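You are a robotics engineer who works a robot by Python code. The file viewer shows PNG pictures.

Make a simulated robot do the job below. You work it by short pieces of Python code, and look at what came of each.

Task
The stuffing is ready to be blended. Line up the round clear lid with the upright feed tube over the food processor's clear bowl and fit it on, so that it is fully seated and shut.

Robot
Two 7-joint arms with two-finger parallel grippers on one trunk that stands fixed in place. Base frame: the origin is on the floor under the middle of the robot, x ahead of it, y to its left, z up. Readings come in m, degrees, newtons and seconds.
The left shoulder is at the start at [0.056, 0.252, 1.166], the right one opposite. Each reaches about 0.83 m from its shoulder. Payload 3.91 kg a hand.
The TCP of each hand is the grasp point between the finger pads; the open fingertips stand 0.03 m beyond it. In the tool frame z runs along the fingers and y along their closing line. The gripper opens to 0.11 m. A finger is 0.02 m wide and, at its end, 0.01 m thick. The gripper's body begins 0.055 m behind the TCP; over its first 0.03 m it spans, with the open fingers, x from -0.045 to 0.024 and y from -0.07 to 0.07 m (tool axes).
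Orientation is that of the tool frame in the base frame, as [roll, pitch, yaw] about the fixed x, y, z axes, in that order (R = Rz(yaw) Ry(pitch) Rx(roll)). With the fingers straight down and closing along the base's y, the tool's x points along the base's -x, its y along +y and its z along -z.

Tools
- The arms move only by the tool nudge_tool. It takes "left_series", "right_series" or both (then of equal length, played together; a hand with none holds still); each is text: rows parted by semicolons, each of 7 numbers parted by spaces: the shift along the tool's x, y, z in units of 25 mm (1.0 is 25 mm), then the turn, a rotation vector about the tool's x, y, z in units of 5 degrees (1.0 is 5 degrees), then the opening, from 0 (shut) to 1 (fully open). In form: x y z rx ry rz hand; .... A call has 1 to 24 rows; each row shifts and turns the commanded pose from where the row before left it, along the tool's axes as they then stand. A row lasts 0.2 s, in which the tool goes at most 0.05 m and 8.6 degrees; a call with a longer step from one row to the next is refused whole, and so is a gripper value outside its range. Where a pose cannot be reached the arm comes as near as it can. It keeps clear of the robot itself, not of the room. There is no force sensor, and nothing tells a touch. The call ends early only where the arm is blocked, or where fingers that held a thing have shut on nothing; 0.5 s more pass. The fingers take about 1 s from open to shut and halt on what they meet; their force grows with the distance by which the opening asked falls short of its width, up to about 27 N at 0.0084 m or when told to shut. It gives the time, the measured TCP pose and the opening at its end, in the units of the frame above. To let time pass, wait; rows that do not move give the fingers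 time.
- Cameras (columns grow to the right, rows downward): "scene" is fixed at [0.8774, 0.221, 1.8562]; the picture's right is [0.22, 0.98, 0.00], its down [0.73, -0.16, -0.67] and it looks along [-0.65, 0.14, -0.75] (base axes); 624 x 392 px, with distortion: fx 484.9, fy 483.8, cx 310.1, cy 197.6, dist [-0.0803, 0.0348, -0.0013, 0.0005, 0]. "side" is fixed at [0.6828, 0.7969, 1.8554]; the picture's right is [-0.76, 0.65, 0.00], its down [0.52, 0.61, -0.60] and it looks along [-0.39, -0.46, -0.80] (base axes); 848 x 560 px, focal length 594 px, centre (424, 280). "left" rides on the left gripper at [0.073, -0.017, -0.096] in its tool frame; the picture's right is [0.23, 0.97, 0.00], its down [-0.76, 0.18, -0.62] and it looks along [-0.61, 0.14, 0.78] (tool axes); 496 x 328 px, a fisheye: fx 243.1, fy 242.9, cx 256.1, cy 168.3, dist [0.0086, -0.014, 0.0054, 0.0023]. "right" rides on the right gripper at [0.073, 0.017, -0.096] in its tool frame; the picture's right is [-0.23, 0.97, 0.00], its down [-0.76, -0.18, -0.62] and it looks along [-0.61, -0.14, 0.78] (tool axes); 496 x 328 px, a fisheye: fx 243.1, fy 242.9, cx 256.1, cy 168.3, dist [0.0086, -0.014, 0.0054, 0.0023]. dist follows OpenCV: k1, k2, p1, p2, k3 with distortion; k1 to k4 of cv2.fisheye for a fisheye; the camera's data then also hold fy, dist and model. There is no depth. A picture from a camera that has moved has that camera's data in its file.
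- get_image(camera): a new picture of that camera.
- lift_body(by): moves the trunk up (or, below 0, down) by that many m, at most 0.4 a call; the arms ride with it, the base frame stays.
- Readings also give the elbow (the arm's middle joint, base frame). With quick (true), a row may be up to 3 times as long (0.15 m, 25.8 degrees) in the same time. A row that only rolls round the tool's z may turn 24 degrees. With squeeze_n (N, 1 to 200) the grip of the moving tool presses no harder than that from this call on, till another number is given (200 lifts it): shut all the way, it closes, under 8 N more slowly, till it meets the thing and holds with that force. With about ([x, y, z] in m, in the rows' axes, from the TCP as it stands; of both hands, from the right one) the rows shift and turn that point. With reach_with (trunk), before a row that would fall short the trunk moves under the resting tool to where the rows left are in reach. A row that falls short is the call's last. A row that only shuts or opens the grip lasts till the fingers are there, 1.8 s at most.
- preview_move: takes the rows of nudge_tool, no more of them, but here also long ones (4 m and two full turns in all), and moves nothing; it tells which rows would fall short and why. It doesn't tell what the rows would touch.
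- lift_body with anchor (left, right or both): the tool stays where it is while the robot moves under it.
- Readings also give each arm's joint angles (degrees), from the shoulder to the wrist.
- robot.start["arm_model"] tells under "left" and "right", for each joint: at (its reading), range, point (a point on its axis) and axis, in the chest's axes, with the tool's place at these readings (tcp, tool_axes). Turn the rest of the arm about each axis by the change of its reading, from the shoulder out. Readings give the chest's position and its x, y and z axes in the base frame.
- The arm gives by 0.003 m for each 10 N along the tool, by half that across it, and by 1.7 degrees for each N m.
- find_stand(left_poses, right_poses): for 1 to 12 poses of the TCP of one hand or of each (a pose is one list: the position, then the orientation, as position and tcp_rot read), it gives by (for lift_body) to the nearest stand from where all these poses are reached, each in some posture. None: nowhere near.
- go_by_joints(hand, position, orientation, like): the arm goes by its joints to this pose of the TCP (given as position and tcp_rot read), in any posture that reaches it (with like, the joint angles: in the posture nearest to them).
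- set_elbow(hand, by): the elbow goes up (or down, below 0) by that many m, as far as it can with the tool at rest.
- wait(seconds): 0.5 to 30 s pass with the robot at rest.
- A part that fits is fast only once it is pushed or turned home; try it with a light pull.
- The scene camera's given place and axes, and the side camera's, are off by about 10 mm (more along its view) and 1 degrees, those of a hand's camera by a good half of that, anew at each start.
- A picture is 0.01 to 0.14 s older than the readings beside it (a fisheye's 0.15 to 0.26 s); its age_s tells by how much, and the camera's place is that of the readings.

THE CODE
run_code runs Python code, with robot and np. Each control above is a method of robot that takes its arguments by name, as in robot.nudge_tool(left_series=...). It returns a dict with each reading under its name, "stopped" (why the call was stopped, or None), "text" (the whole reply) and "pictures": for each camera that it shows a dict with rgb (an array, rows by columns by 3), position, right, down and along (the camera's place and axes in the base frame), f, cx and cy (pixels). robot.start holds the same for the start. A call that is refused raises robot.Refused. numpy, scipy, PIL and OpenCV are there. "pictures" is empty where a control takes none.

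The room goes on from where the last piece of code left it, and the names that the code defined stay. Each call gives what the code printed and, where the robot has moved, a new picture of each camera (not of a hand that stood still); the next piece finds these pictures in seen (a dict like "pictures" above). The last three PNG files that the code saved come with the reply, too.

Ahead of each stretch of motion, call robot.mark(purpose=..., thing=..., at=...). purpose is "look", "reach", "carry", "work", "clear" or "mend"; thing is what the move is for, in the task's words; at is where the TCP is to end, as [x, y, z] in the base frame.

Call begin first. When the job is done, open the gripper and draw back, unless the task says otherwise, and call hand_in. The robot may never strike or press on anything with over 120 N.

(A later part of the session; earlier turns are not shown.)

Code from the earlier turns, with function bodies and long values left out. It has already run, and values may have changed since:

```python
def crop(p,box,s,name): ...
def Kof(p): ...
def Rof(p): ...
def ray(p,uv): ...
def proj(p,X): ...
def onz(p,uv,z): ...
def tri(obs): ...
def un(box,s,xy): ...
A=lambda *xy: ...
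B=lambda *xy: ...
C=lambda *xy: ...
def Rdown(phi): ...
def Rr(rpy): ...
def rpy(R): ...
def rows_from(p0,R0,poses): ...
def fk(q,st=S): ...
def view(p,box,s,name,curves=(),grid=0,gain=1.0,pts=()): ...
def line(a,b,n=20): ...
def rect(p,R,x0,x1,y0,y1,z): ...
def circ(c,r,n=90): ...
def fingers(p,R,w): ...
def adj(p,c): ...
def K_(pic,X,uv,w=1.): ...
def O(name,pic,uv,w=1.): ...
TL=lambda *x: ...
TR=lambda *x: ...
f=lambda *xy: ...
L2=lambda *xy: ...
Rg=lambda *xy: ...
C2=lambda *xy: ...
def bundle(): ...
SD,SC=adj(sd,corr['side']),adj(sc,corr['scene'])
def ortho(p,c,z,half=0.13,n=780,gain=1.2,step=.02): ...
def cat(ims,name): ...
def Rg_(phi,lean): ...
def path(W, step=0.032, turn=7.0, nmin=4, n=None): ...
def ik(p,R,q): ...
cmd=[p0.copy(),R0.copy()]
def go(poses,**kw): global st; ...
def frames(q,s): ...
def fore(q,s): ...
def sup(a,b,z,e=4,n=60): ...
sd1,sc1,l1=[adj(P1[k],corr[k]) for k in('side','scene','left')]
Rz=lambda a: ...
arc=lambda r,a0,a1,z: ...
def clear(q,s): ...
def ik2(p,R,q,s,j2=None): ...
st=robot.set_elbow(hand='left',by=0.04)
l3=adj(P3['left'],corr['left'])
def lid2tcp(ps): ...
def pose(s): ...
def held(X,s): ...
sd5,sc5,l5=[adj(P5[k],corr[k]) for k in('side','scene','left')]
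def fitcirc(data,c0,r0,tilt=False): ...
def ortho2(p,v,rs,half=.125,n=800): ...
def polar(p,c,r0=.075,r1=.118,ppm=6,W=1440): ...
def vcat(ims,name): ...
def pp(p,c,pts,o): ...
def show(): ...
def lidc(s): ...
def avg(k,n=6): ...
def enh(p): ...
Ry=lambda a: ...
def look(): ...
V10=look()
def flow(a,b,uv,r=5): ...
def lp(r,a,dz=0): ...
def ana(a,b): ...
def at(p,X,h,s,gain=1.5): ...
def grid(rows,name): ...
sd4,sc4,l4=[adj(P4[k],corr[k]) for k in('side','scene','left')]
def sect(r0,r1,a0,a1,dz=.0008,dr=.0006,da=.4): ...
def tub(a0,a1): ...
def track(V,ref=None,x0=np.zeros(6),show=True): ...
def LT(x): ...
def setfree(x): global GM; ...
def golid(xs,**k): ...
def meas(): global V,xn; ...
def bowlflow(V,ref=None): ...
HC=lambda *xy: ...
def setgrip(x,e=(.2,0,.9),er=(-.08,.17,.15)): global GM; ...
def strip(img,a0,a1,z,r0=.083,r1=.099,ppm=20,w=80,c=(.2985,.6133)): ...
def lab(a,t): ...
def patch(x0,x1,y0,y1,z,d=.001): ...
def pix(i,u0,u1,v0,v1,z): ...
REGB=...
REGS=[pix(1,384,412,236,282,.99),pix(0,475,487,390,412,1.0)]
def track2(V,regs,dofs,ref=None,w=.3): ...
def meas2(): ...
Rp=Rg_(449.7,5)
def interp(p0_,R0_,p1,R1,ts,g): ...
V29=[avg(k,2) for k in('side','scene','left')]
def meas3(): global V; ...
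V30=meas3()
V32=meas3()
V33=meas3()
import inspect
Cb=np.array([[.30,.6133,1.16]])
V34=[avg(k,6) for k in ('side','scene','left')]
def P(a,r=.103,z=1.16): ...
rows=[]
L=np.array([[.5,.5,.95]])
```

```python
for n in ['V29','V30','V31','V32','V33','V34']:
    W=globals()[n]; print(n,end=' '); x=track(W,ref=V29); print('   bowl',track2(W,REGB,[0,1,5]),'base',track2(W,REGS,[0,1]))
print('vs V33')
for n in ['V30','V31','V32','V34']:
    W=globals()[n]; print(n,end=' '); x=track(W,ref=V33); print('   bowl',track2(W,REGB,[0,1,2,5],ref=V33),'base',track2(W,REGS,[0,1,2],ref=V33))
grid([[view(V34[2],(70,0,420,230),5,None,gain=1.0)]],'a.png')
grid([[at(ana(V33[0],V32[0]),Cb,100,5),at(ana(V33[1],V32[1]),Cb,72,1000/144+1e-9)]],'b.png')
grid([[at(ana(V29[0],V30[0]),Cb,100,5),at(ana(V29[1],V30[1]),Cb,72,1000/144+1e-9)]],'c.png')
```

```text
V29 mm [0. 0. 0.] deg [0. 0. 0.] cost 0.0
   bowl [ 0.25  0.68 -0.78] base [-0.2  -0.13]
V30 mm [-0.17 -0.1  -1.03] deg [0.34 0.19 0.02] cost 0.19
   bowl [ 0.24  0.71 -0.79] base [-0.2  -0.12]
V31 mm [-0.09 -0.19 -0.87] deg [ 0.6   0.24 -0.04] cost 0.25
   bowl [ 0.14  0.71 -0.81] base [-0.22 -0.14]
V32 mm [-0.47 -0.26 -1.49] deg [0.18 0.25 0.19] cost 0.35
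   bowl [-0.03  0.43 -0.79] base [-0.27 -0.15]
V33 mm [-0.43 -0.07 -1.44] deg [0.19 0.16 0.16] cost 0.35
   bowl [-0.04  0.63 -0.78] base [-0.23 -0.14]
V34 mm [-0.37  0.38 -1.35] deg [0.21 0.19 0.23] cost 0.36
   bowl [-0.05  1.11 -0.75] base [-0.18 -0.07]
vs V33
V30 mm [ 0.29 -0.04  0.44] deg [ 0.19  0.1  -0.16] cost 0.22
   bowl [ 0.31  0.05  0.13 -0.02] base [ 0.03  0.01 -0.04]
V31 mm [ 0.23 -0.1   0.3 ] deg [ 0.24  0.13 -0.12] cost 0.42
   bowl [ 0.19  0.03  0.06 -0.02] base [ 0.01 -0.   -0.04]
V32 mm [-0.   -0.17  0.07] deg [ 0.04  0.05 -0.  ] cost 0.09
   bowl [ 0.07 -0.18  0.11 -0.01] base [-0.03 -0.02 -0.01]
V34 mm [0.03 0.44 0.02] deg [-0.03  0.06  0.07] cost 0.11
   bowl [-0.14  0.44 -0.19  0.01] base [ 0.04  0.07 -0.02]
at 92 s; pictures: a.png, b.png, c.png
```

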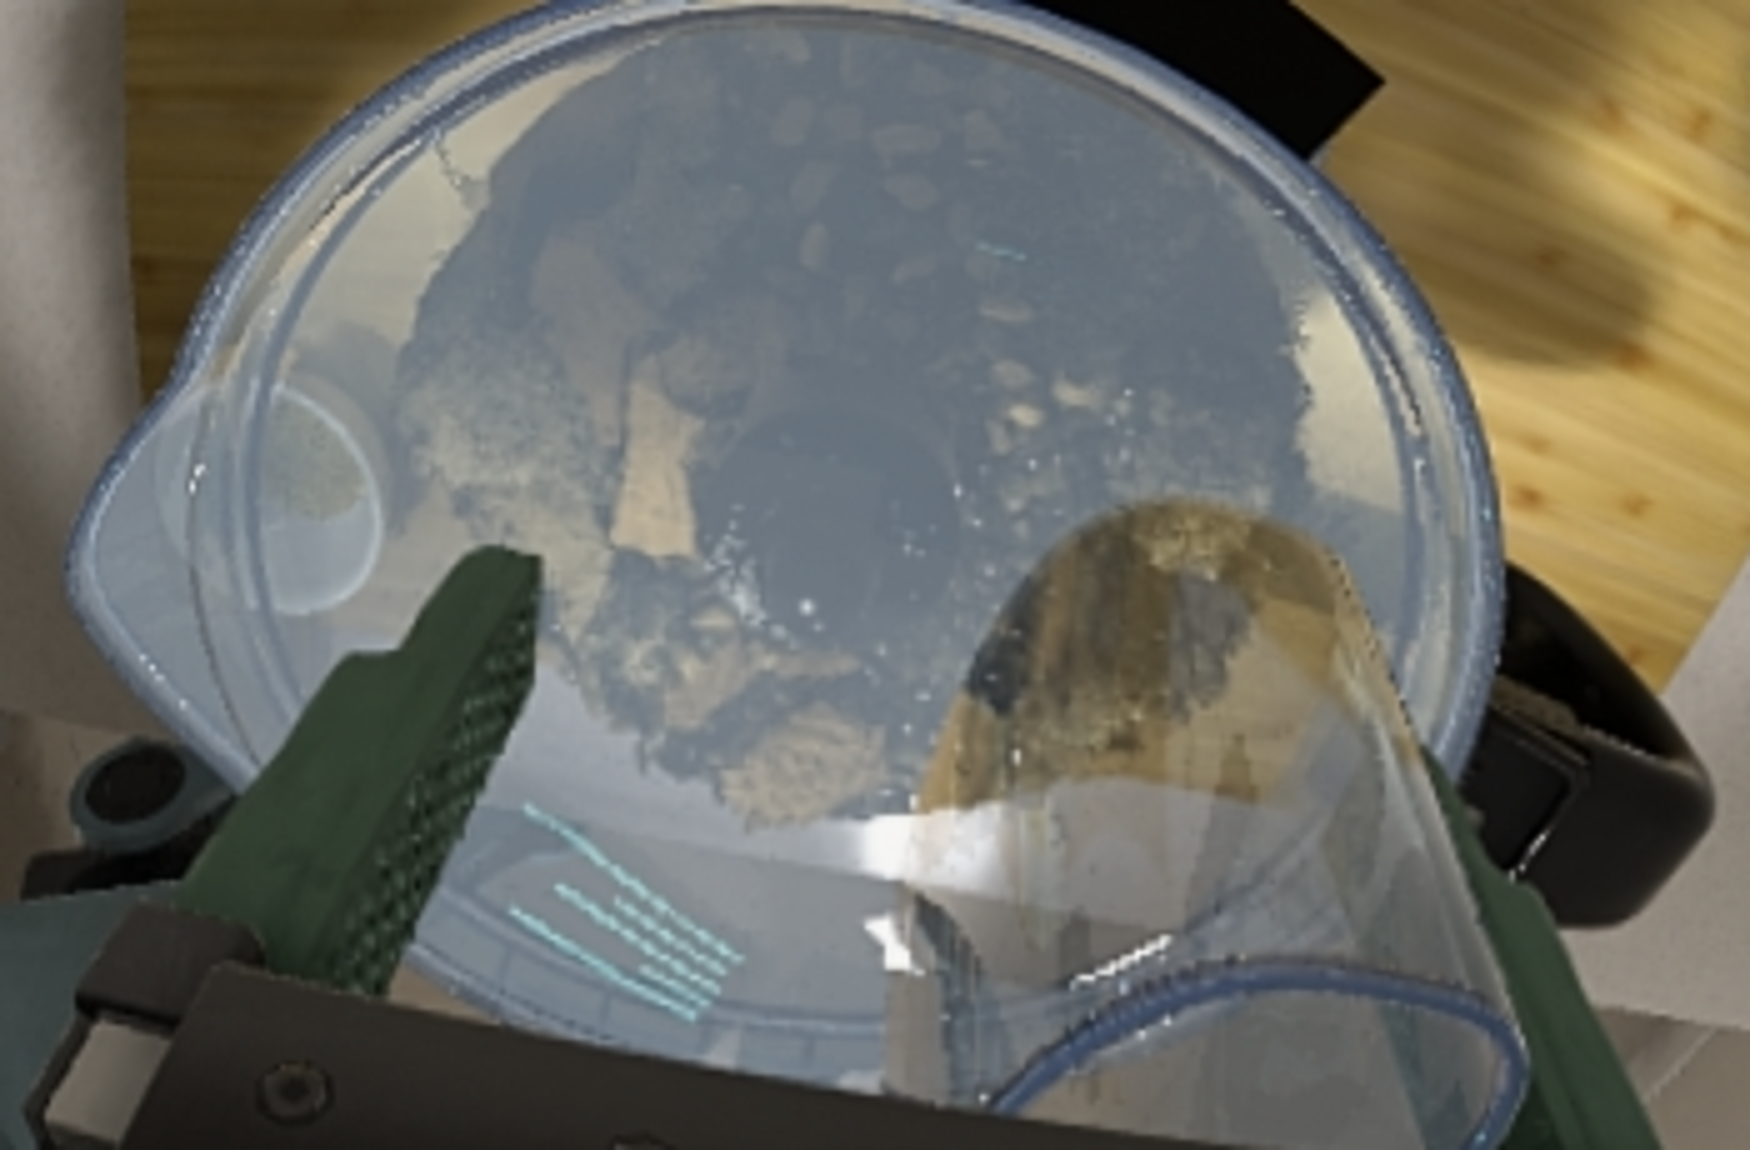

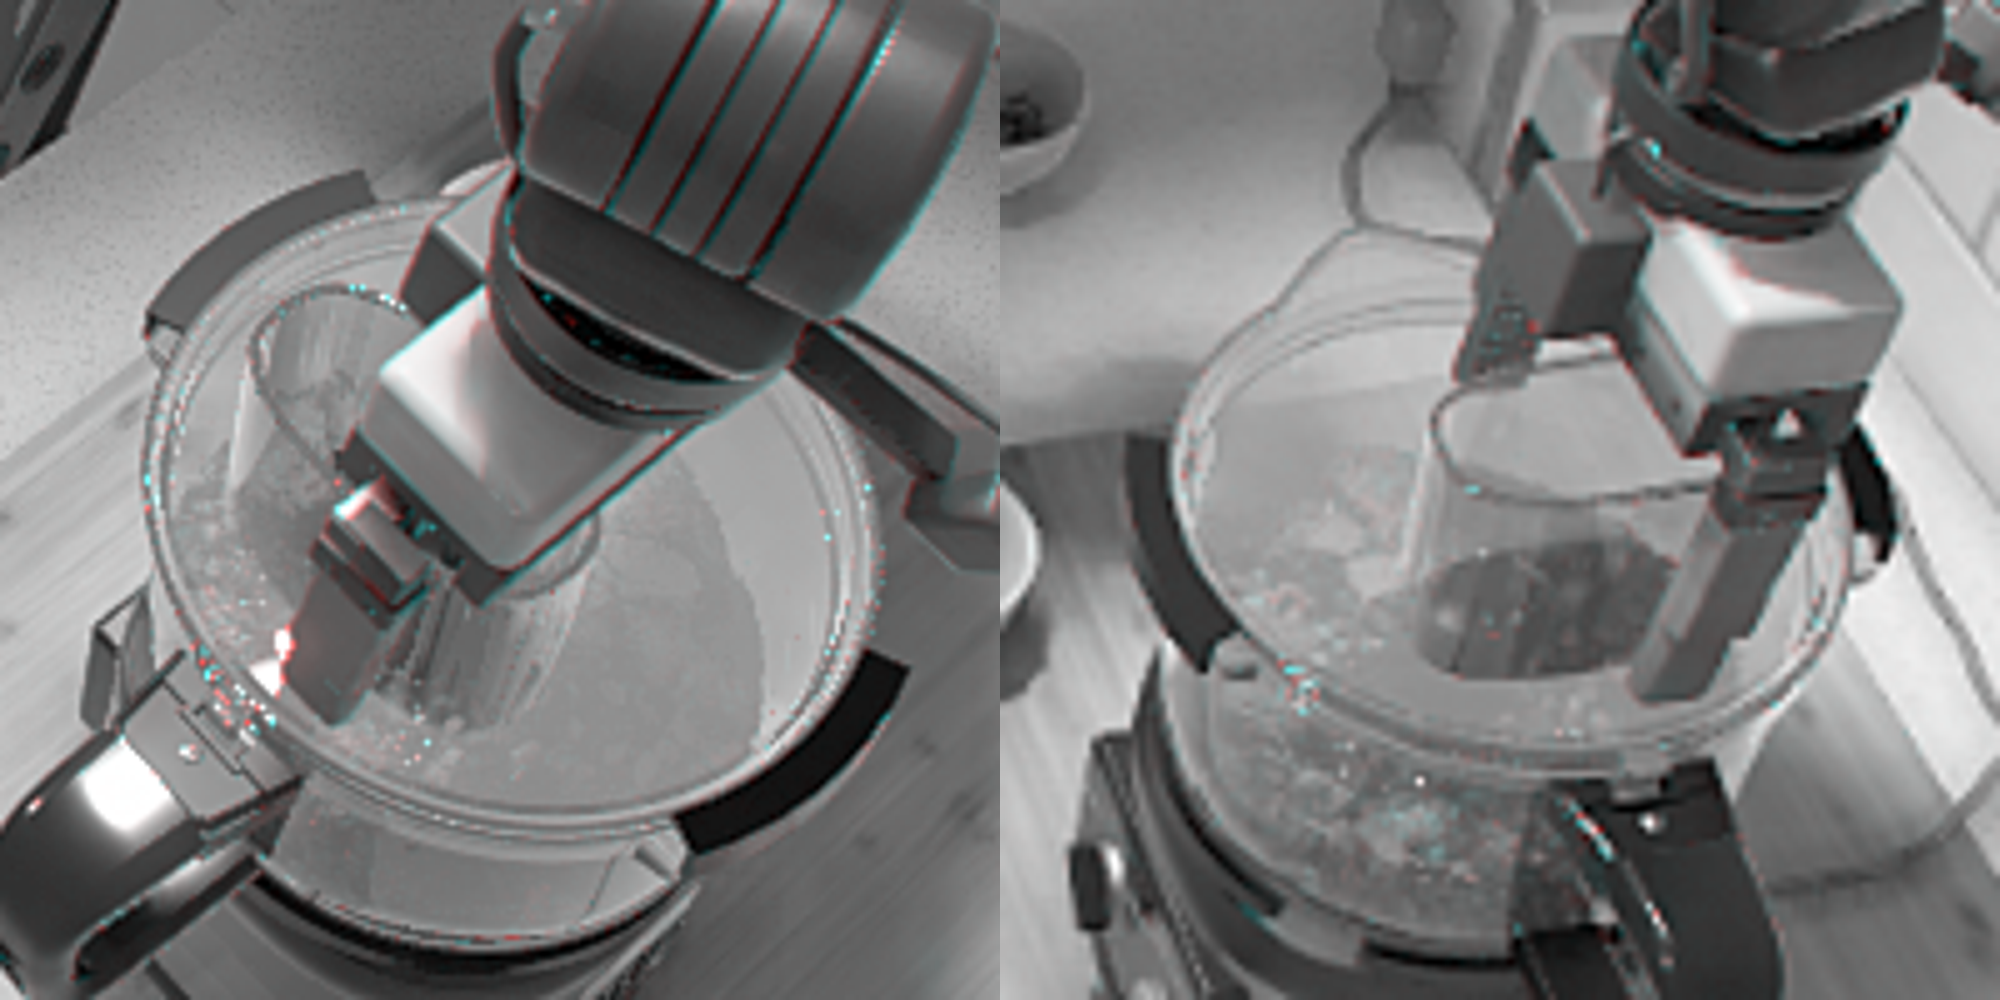

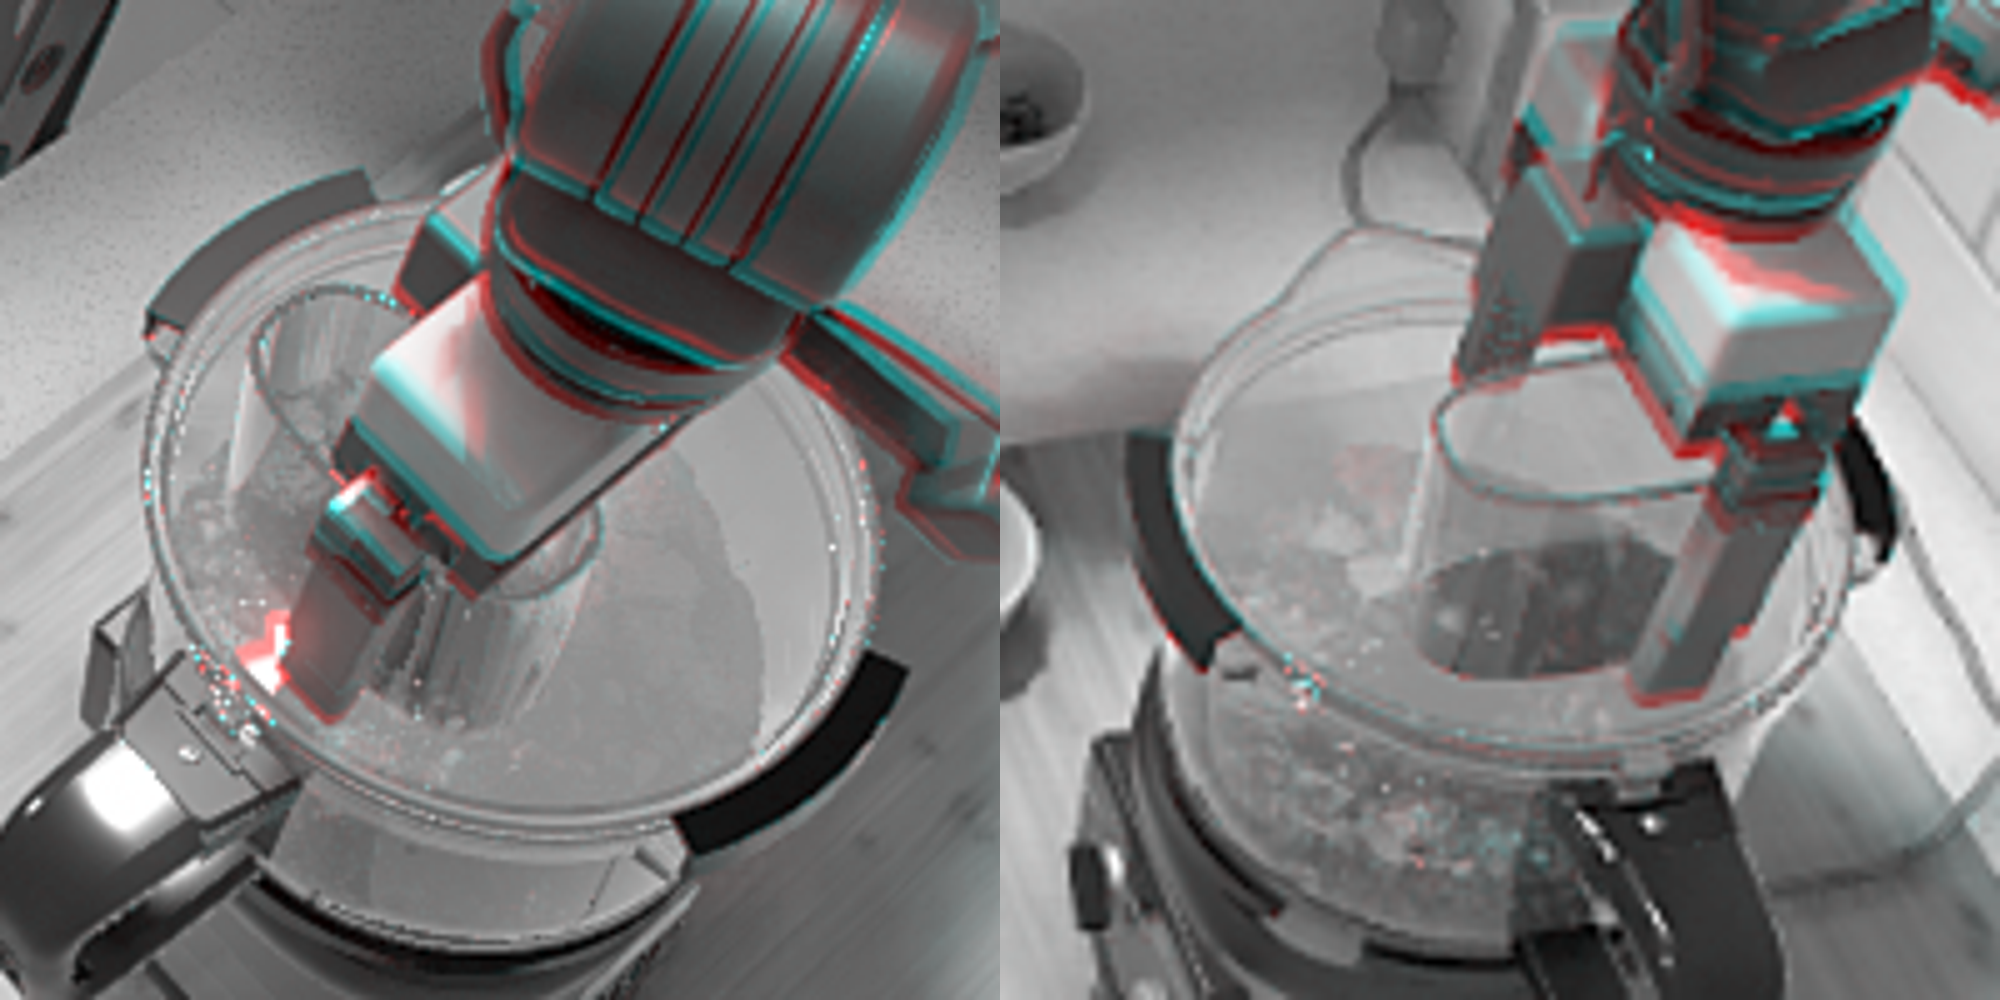

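```python
r=robot.get_image(camera='side');print(r['text'])
for j in robot.start['arm_model']['left']['joints'] if 'joints' in robot.start['arm_model']['left'] else robot.start['arm_model']['left'].items(): print(j)
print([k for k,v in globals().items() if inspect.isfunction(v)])
Wp=[[.321,.6301,1.1972,449.7,5,1],[.321,.628,1.208,449.7,5,1],[.321,.665,1.211,449.7,5,1],[.310,.682,1.211,449.7,5,.8],[.300,.683,1.209,449.7,5,.45]]
ps=path(Wp,step=.014)
print(len(ps));print(robot.preview_move(left_series=rows_from(cmd[0],cmd[1],ps+[(np.array([.3,.6825,1.183]),Rp,.45)]))['text'])
t=np.linspace(0,1,30)
view(V34[1],(300,0,624,392),3,'a.png',curves=[(np.c_[t*.7-.1,np.full(30,y),np.full(30,.908)],c) for y,c in((.85,'red'),(.9,'green'),(.95,'blue'))])
```

```text
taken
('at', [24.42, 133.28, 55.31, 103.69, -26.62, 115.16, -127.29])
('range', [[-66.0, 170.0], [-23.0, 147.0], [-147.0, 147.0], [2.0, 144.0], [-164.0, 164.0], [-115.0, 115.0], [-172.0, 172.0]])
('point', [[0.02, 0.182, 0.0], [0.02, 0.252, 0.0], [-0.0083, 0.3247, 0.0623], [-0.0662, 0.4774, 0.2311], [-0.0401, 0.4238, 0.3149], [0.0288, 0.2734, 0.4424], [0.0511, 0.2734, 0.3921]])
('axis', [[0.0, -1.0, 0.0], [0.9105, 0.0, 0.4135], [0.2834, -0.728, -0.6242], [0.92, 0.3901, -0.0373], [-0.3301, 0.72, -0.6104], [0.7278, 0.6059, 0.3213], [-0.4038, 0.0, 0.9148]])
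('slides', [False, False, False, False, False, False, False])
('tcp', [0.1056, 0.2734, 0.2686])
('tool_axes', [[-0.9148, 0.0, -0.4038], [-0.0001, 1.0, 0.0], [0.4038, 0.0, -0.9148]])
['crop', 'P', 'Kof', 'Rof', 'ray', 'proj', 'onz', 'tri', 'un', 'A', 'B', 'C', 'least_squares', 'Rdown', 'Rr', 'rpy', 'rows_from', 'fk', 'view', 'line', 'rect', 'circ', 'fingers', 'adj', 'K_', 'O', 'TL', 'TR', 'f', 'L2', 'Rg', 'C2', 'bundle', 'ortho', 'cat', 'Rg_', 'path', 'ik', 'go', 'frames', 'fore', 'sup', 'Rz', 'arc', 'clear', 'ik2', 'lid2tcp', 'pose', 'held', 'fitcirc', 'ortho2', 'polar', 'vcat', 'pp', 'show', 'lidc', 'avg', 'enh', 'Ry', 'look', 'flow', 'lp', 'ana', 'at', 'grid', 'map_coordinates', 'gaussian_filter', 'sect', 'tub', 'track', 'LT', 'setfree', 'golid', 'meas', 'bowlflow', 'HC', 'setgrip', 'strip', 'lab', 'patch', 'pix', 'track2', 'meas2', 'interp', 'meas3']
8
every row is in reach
at 96 s; pictures: scene, side, a.png
```

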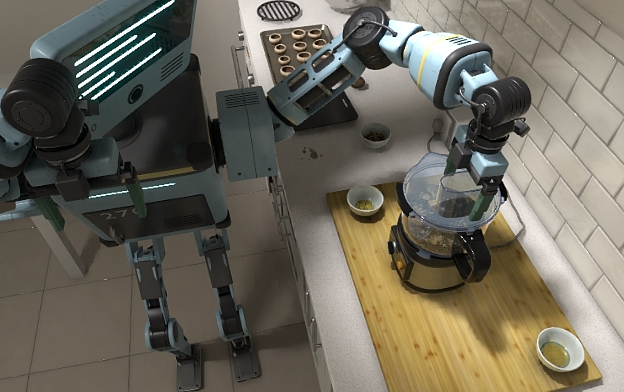

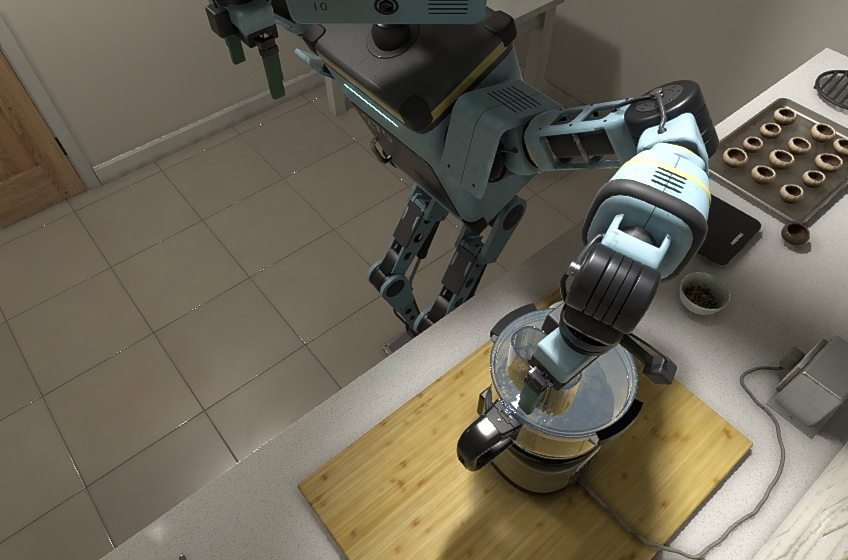

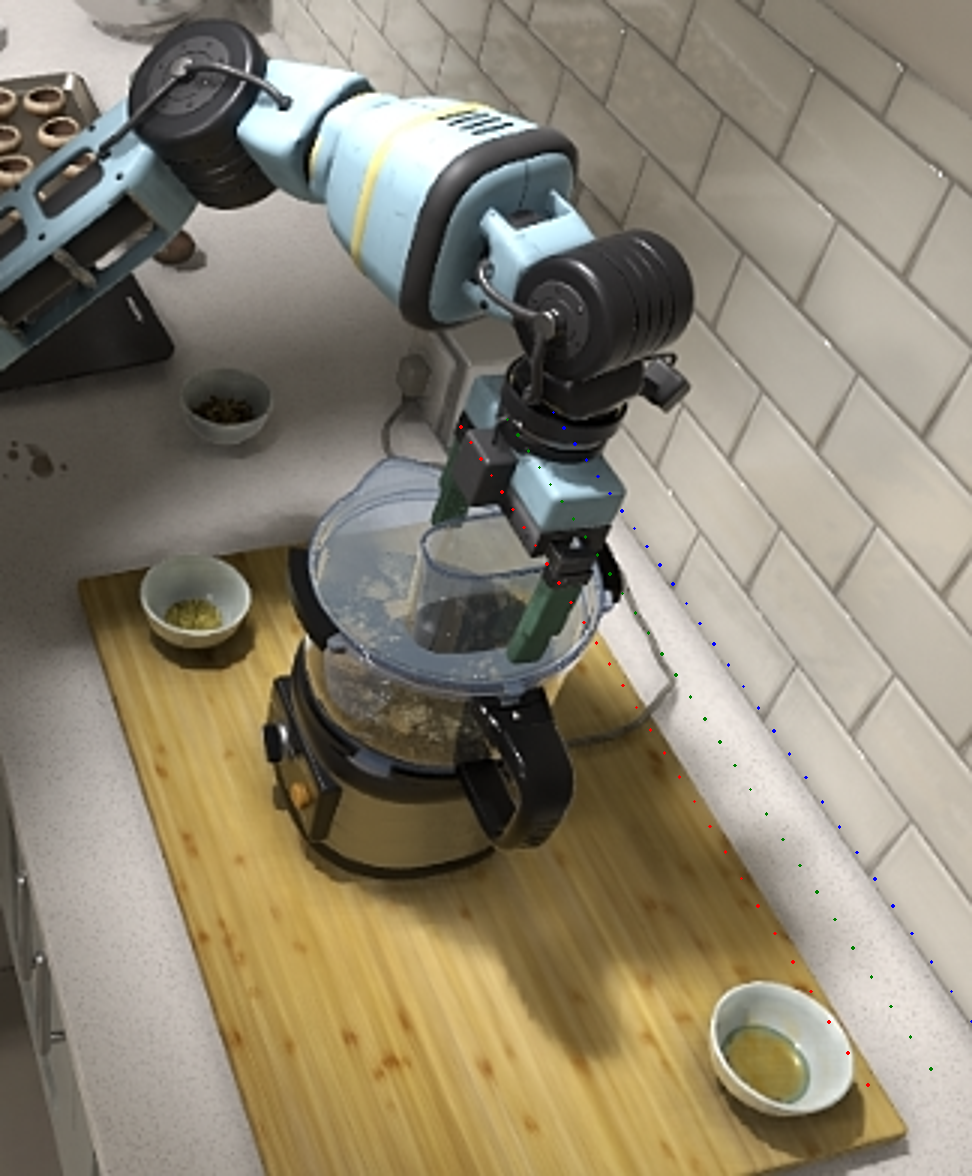

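```python
robot.mark(purpose='reach',thing='clear lid, beside its wall-side clip',at=[.300,.683,1.209])
go(ps)
V35=meas3()
print('vs V34');track(V35,ref=V34);print('   bowl',track2(V35,REGB,[0,1,2,5],ref=V34),'base',track2(V35,REGS,[0,1,2],ref=V34))
```

```text
time: 97.7
left_position: [0.3005, 0.6838, 1.2092]
left_tcp_rot: [179.8, 4.8, 89.7]
left_gripper_width: 0.05
left_joint angles: [35.4, 125.9, -22.3, 69.7, -50.1, 97.4, 60.7]
left_elbow: [0.0449, 0.5285, 1.3555]
right_position: [0.3652, 0.005, 1.3444]
right_tcp_rot: [180.0, 0.0, -180.0]
right_gripper_width: 0.1101
right_joint angles: [153.8, 6.3, -74.8, 74.9, -52.9, 115.2, -97.3]
right_elbow: [0.306, -0.2598, 1.3871]
left joints allow a turn about the tool's z of: [240.0, -130.0]
trunk travel left (down, up): [-0.427, 0.087]
chest position: [0.0376, 0.0005, 1.1741]
chest axes: [[0.9146, 0.0, -0.4044], [0.0, 1.0, -0.0001], [0.4044, 0.0001, 0.9146]]
err mm [0.5 0.8 0.2] deg [ 0.199  -0.2003  0.0171]
mm [-0.3   0.45 -0.89] deg [0.34 0.6  0.24] cost 0.76
bowl [-0.13  1.15 -0.74] base [-0.16 -0.06]
height change {0: -2.0, 67: -0.8, 112: 0.1, 180: 0.2, 246: -1.0, 290: -1.8}
vs V34
mm [0.02 0.11 0.13] deg [-0.17  0.53  0.16] cost 0.78
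   bowl [-0.09 -0.   -0.04  0.03] base [0.02 0.01 0.06]
at 99 s; pictures: scene, left, side, a.png
```

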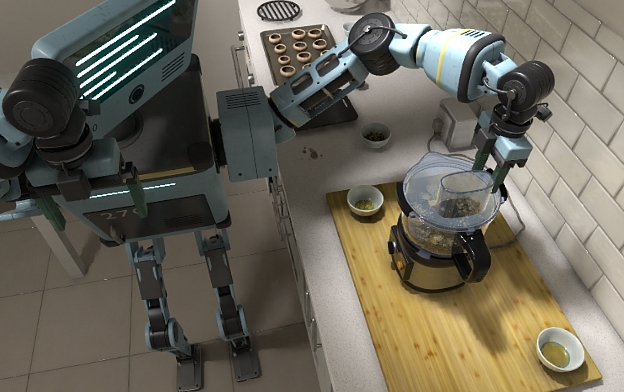

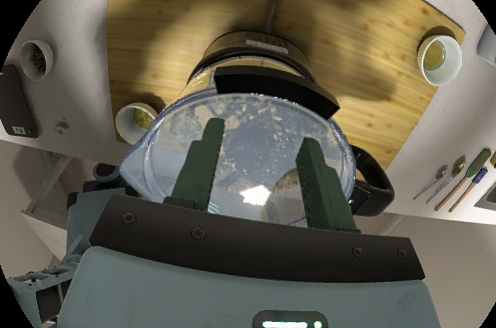

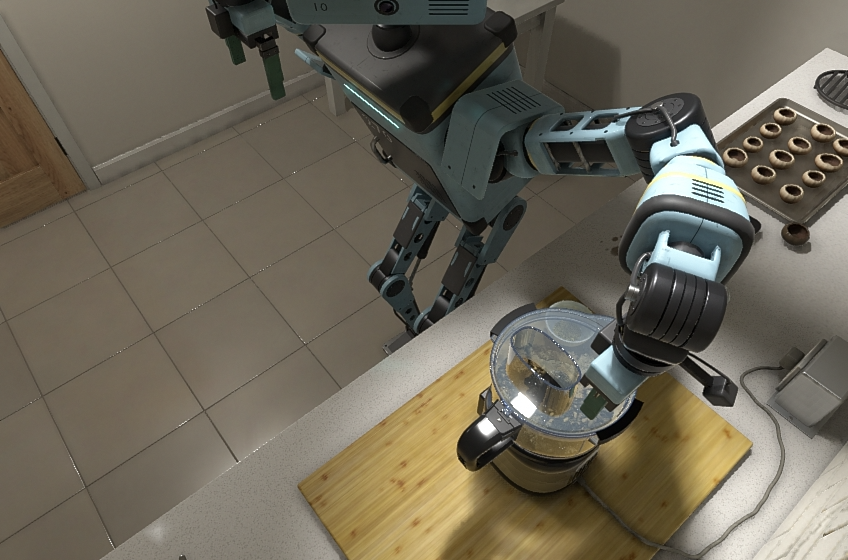

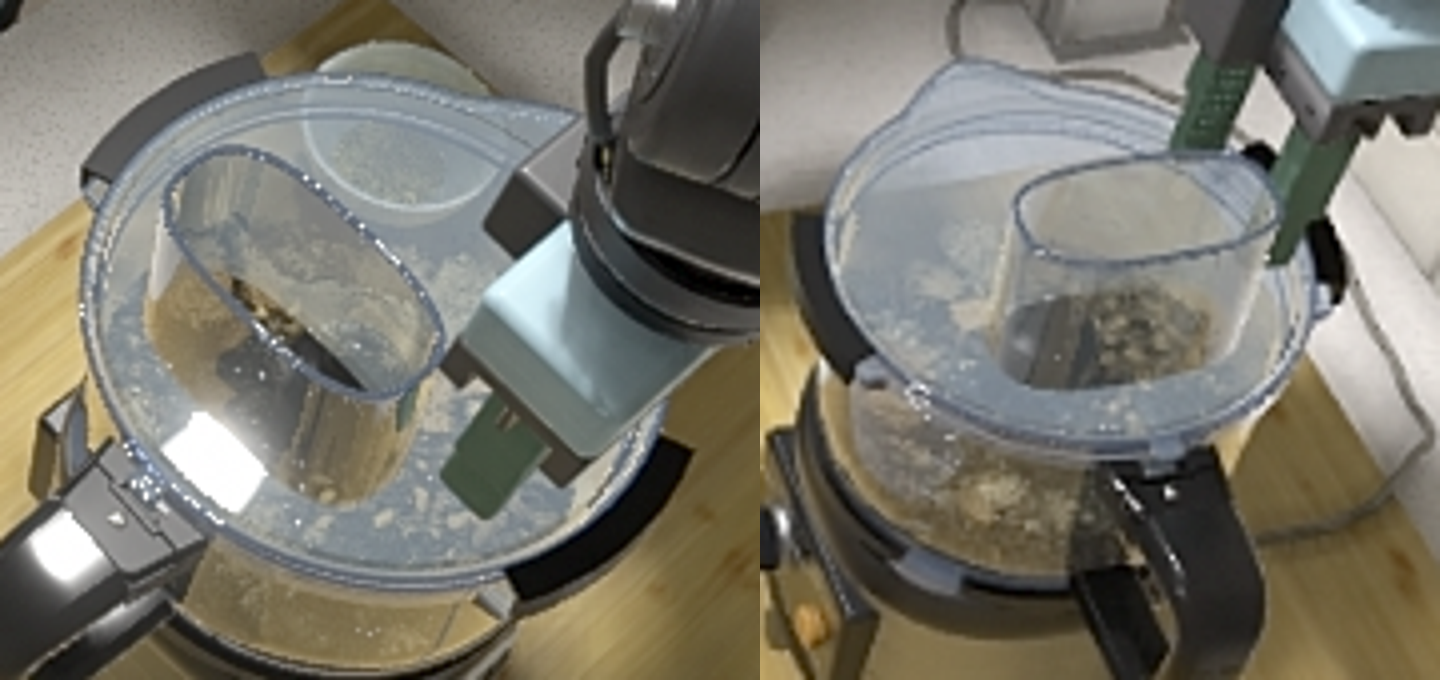

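```python
V35=[avg(k,8) for k in ('side','scene','left')]
view(V35[2],(170,35,380,155),9,'a.png',gain=2.0)
grid([[at(ana(V34[0],V35[0]),Cb,100,5),at(ana(V34[1],V35[1]),Cb,72,1000/144+1e-9)]],'b.png')
```

```text
at 99 s; pictures: a.png, b.png
```

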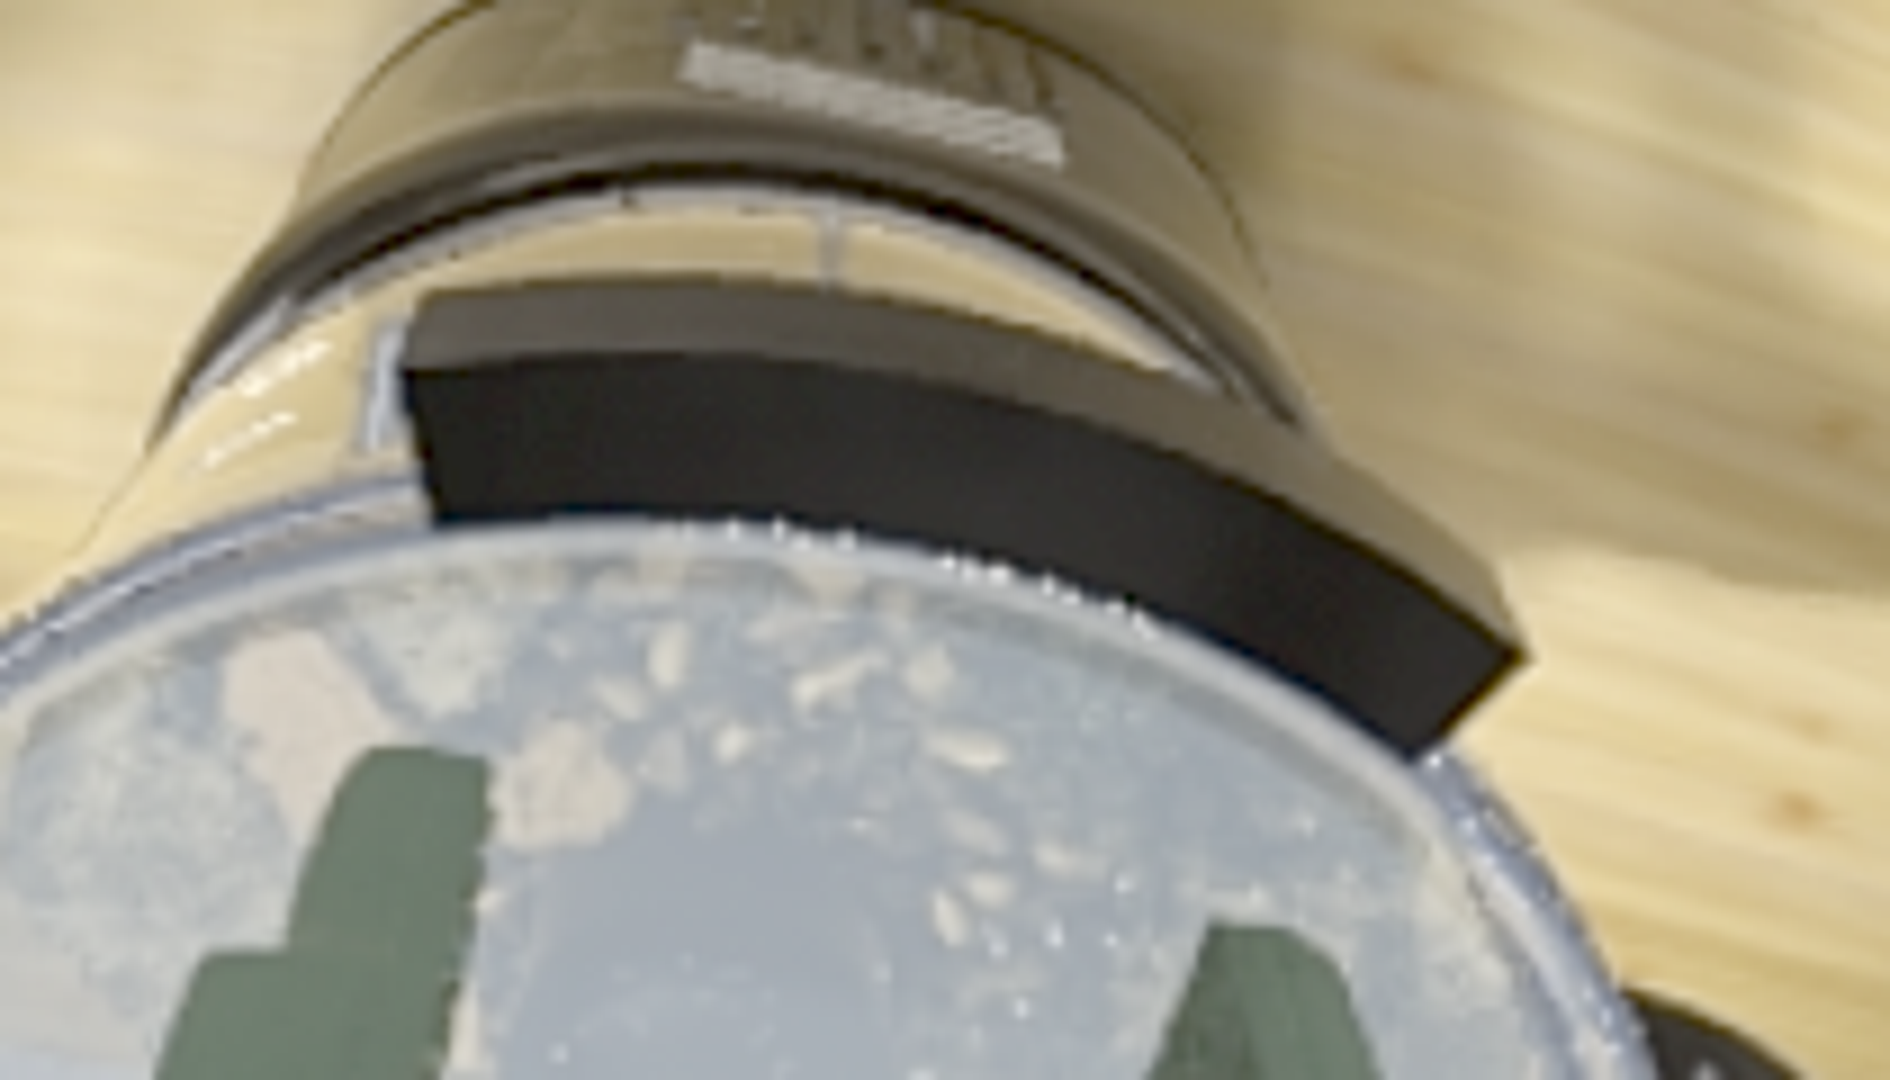

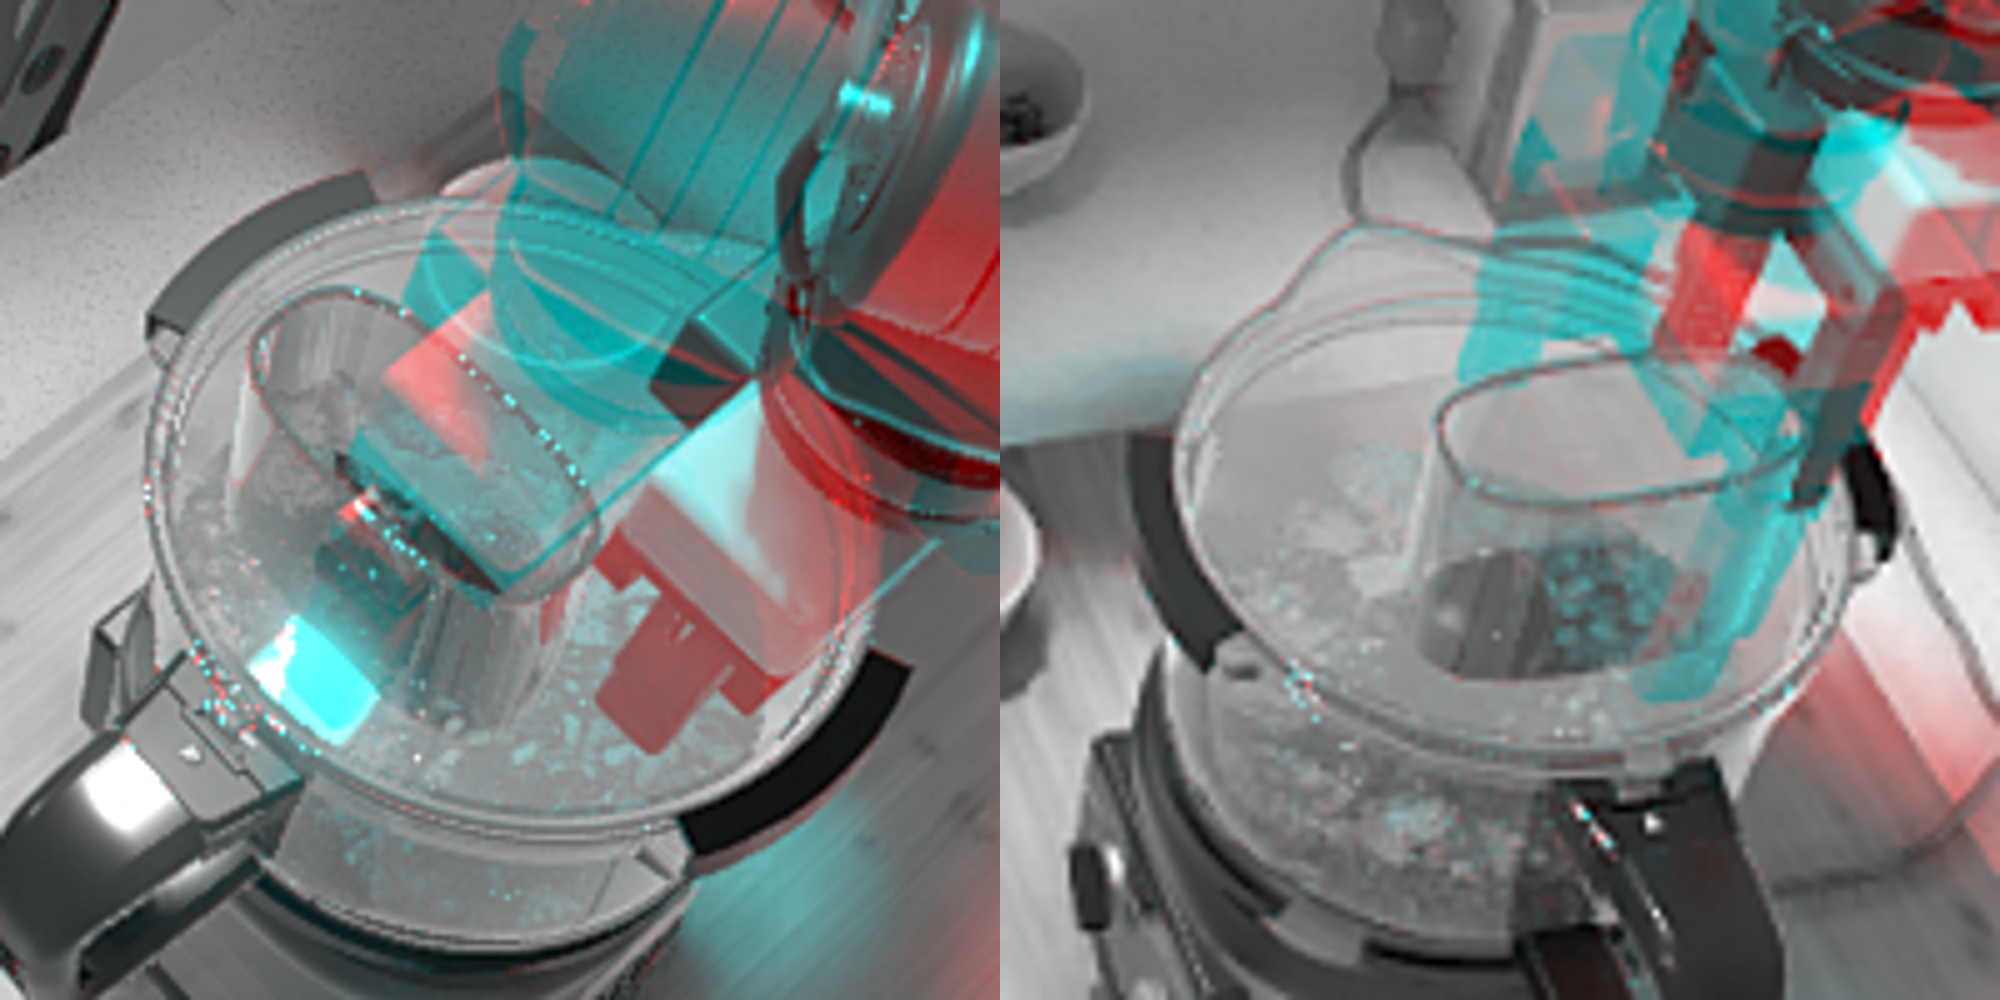

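```python
print([k for k in st if k not in('text','pictures')])
st0=st;e0=np.array(st['left_position'])-cmd[0]
def force(s=None):
    s=s or st
    A0=np.array(st0['chest axes']).T;c0=np.array(st0['chest position']);A1=np.array(s['chest axes']).T;c1=np.array(s['chest position'])
    free=A1@np.linalg.solve(A0,cmd[0]+e0-c0)+c1
    d=(np.array(s['left_position'])-free)*1000;R=cmd[1];F=-R@((R.T@d)/np.array([.15,.15,.3]))
    print('trunk give',np.round((free-cmd[0]-e0)*1000,1),'arm give',np.round(d,1),'force on lid',np.round(F,1));return F
force()
robot.mark(purpose='work',thing='clear lid, press its wall-side clip home',at=[.300,.684,1.1995])
go([(np.array(p),Rp,.45) for p in ([.3,.683,1.2045],[.3,.6842,1.2000],[.3,.6855,1.1960],[.3,.6865,1.1925])])
force()
V36=[avg(k,4) for k in ('side','scene','left')]
track(V36,ref=V35);print('   bowl',track2(V36,REGB,[0,1,2,5],ref=V35),'base',track2(V36,REGS,[0,1,2],ref=V35))
view(V36[2],(170,35,380,155),9,'a.png',gain=2.0)
grid([[at(ana(V35[0],V36[0]),Cb,100,5),at(ana(V35[1],V36[1]),Cb,72,1000/144+1e-9)]],'b.png')
```

```text
['stopped', 'time', 'left_position', 'left_tcp_rot', 'left_gripper_width', 'left_joint angles', 'left_elbow', 'right_position', 'right_tcp_rot', 'right_gripper_width', 'right_joint angles', 'right_elbow', "left joints allow a turn about the tool's z of", 'trunk travel left (down, up)', 'chest position', 'chest axes']
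trunk give [0. 0. 0.] arm give [0. 0. 0.] force on lid [0. 0. 0.]
time: 99.9
left_position: [0.2999, 0.6836, 1.2041]
left_tcp_rot: [179.8, 4.3, 89.9]
left_gripper_width: 0.05
left_joint angles: [36.0, 124.7, -22.3, 70.3, -51.8, 96.9, 61.3]
left_elbow: [0.0447, 0.5306, 1.3482]
right_position: [0.3661, 0.0025, 1.3433]
right_tcp_rot: [179.9, 0.0, -180.0]
right_gripper_width: 0.1101
right_joint angles: [153.6, 6.4, -74.9, 75.0, -52.9, 115.1, -97.3]
right_elbow: [0.306, -0.2598, 1.3871]
left joints allow a turn about the tool's z of: [240.0, -130.0]
trunk travel left (down, up): [-0.427, 0.087]
chest position: [0.0371, -0.0028, 1.1738]
chest axes: [[0.9153, 0.0008, -0.4028], [0.0, 1.0, 0.002], [0.4028, -0.0019, 0.9153]]
err mm [-0.1 -2.9 11.6] deg [ 0.6993 -0.2018  0.2162]
trunk give [-0.5 -3.4  1.6] arm give [-0.1 -0.3  9.8] force on lid [  0.5   5.1 -33. ]
mm [-0.23  0.26  0.28] deg [-0.52 -0.82 -0.01] cost 0.23
   bowl [ 0.14  0.18  0.36 -0.01] base [ 0.01  0.01 -0.05]
at 101 s; pictures: scene, left, side, a.png, b.png
```

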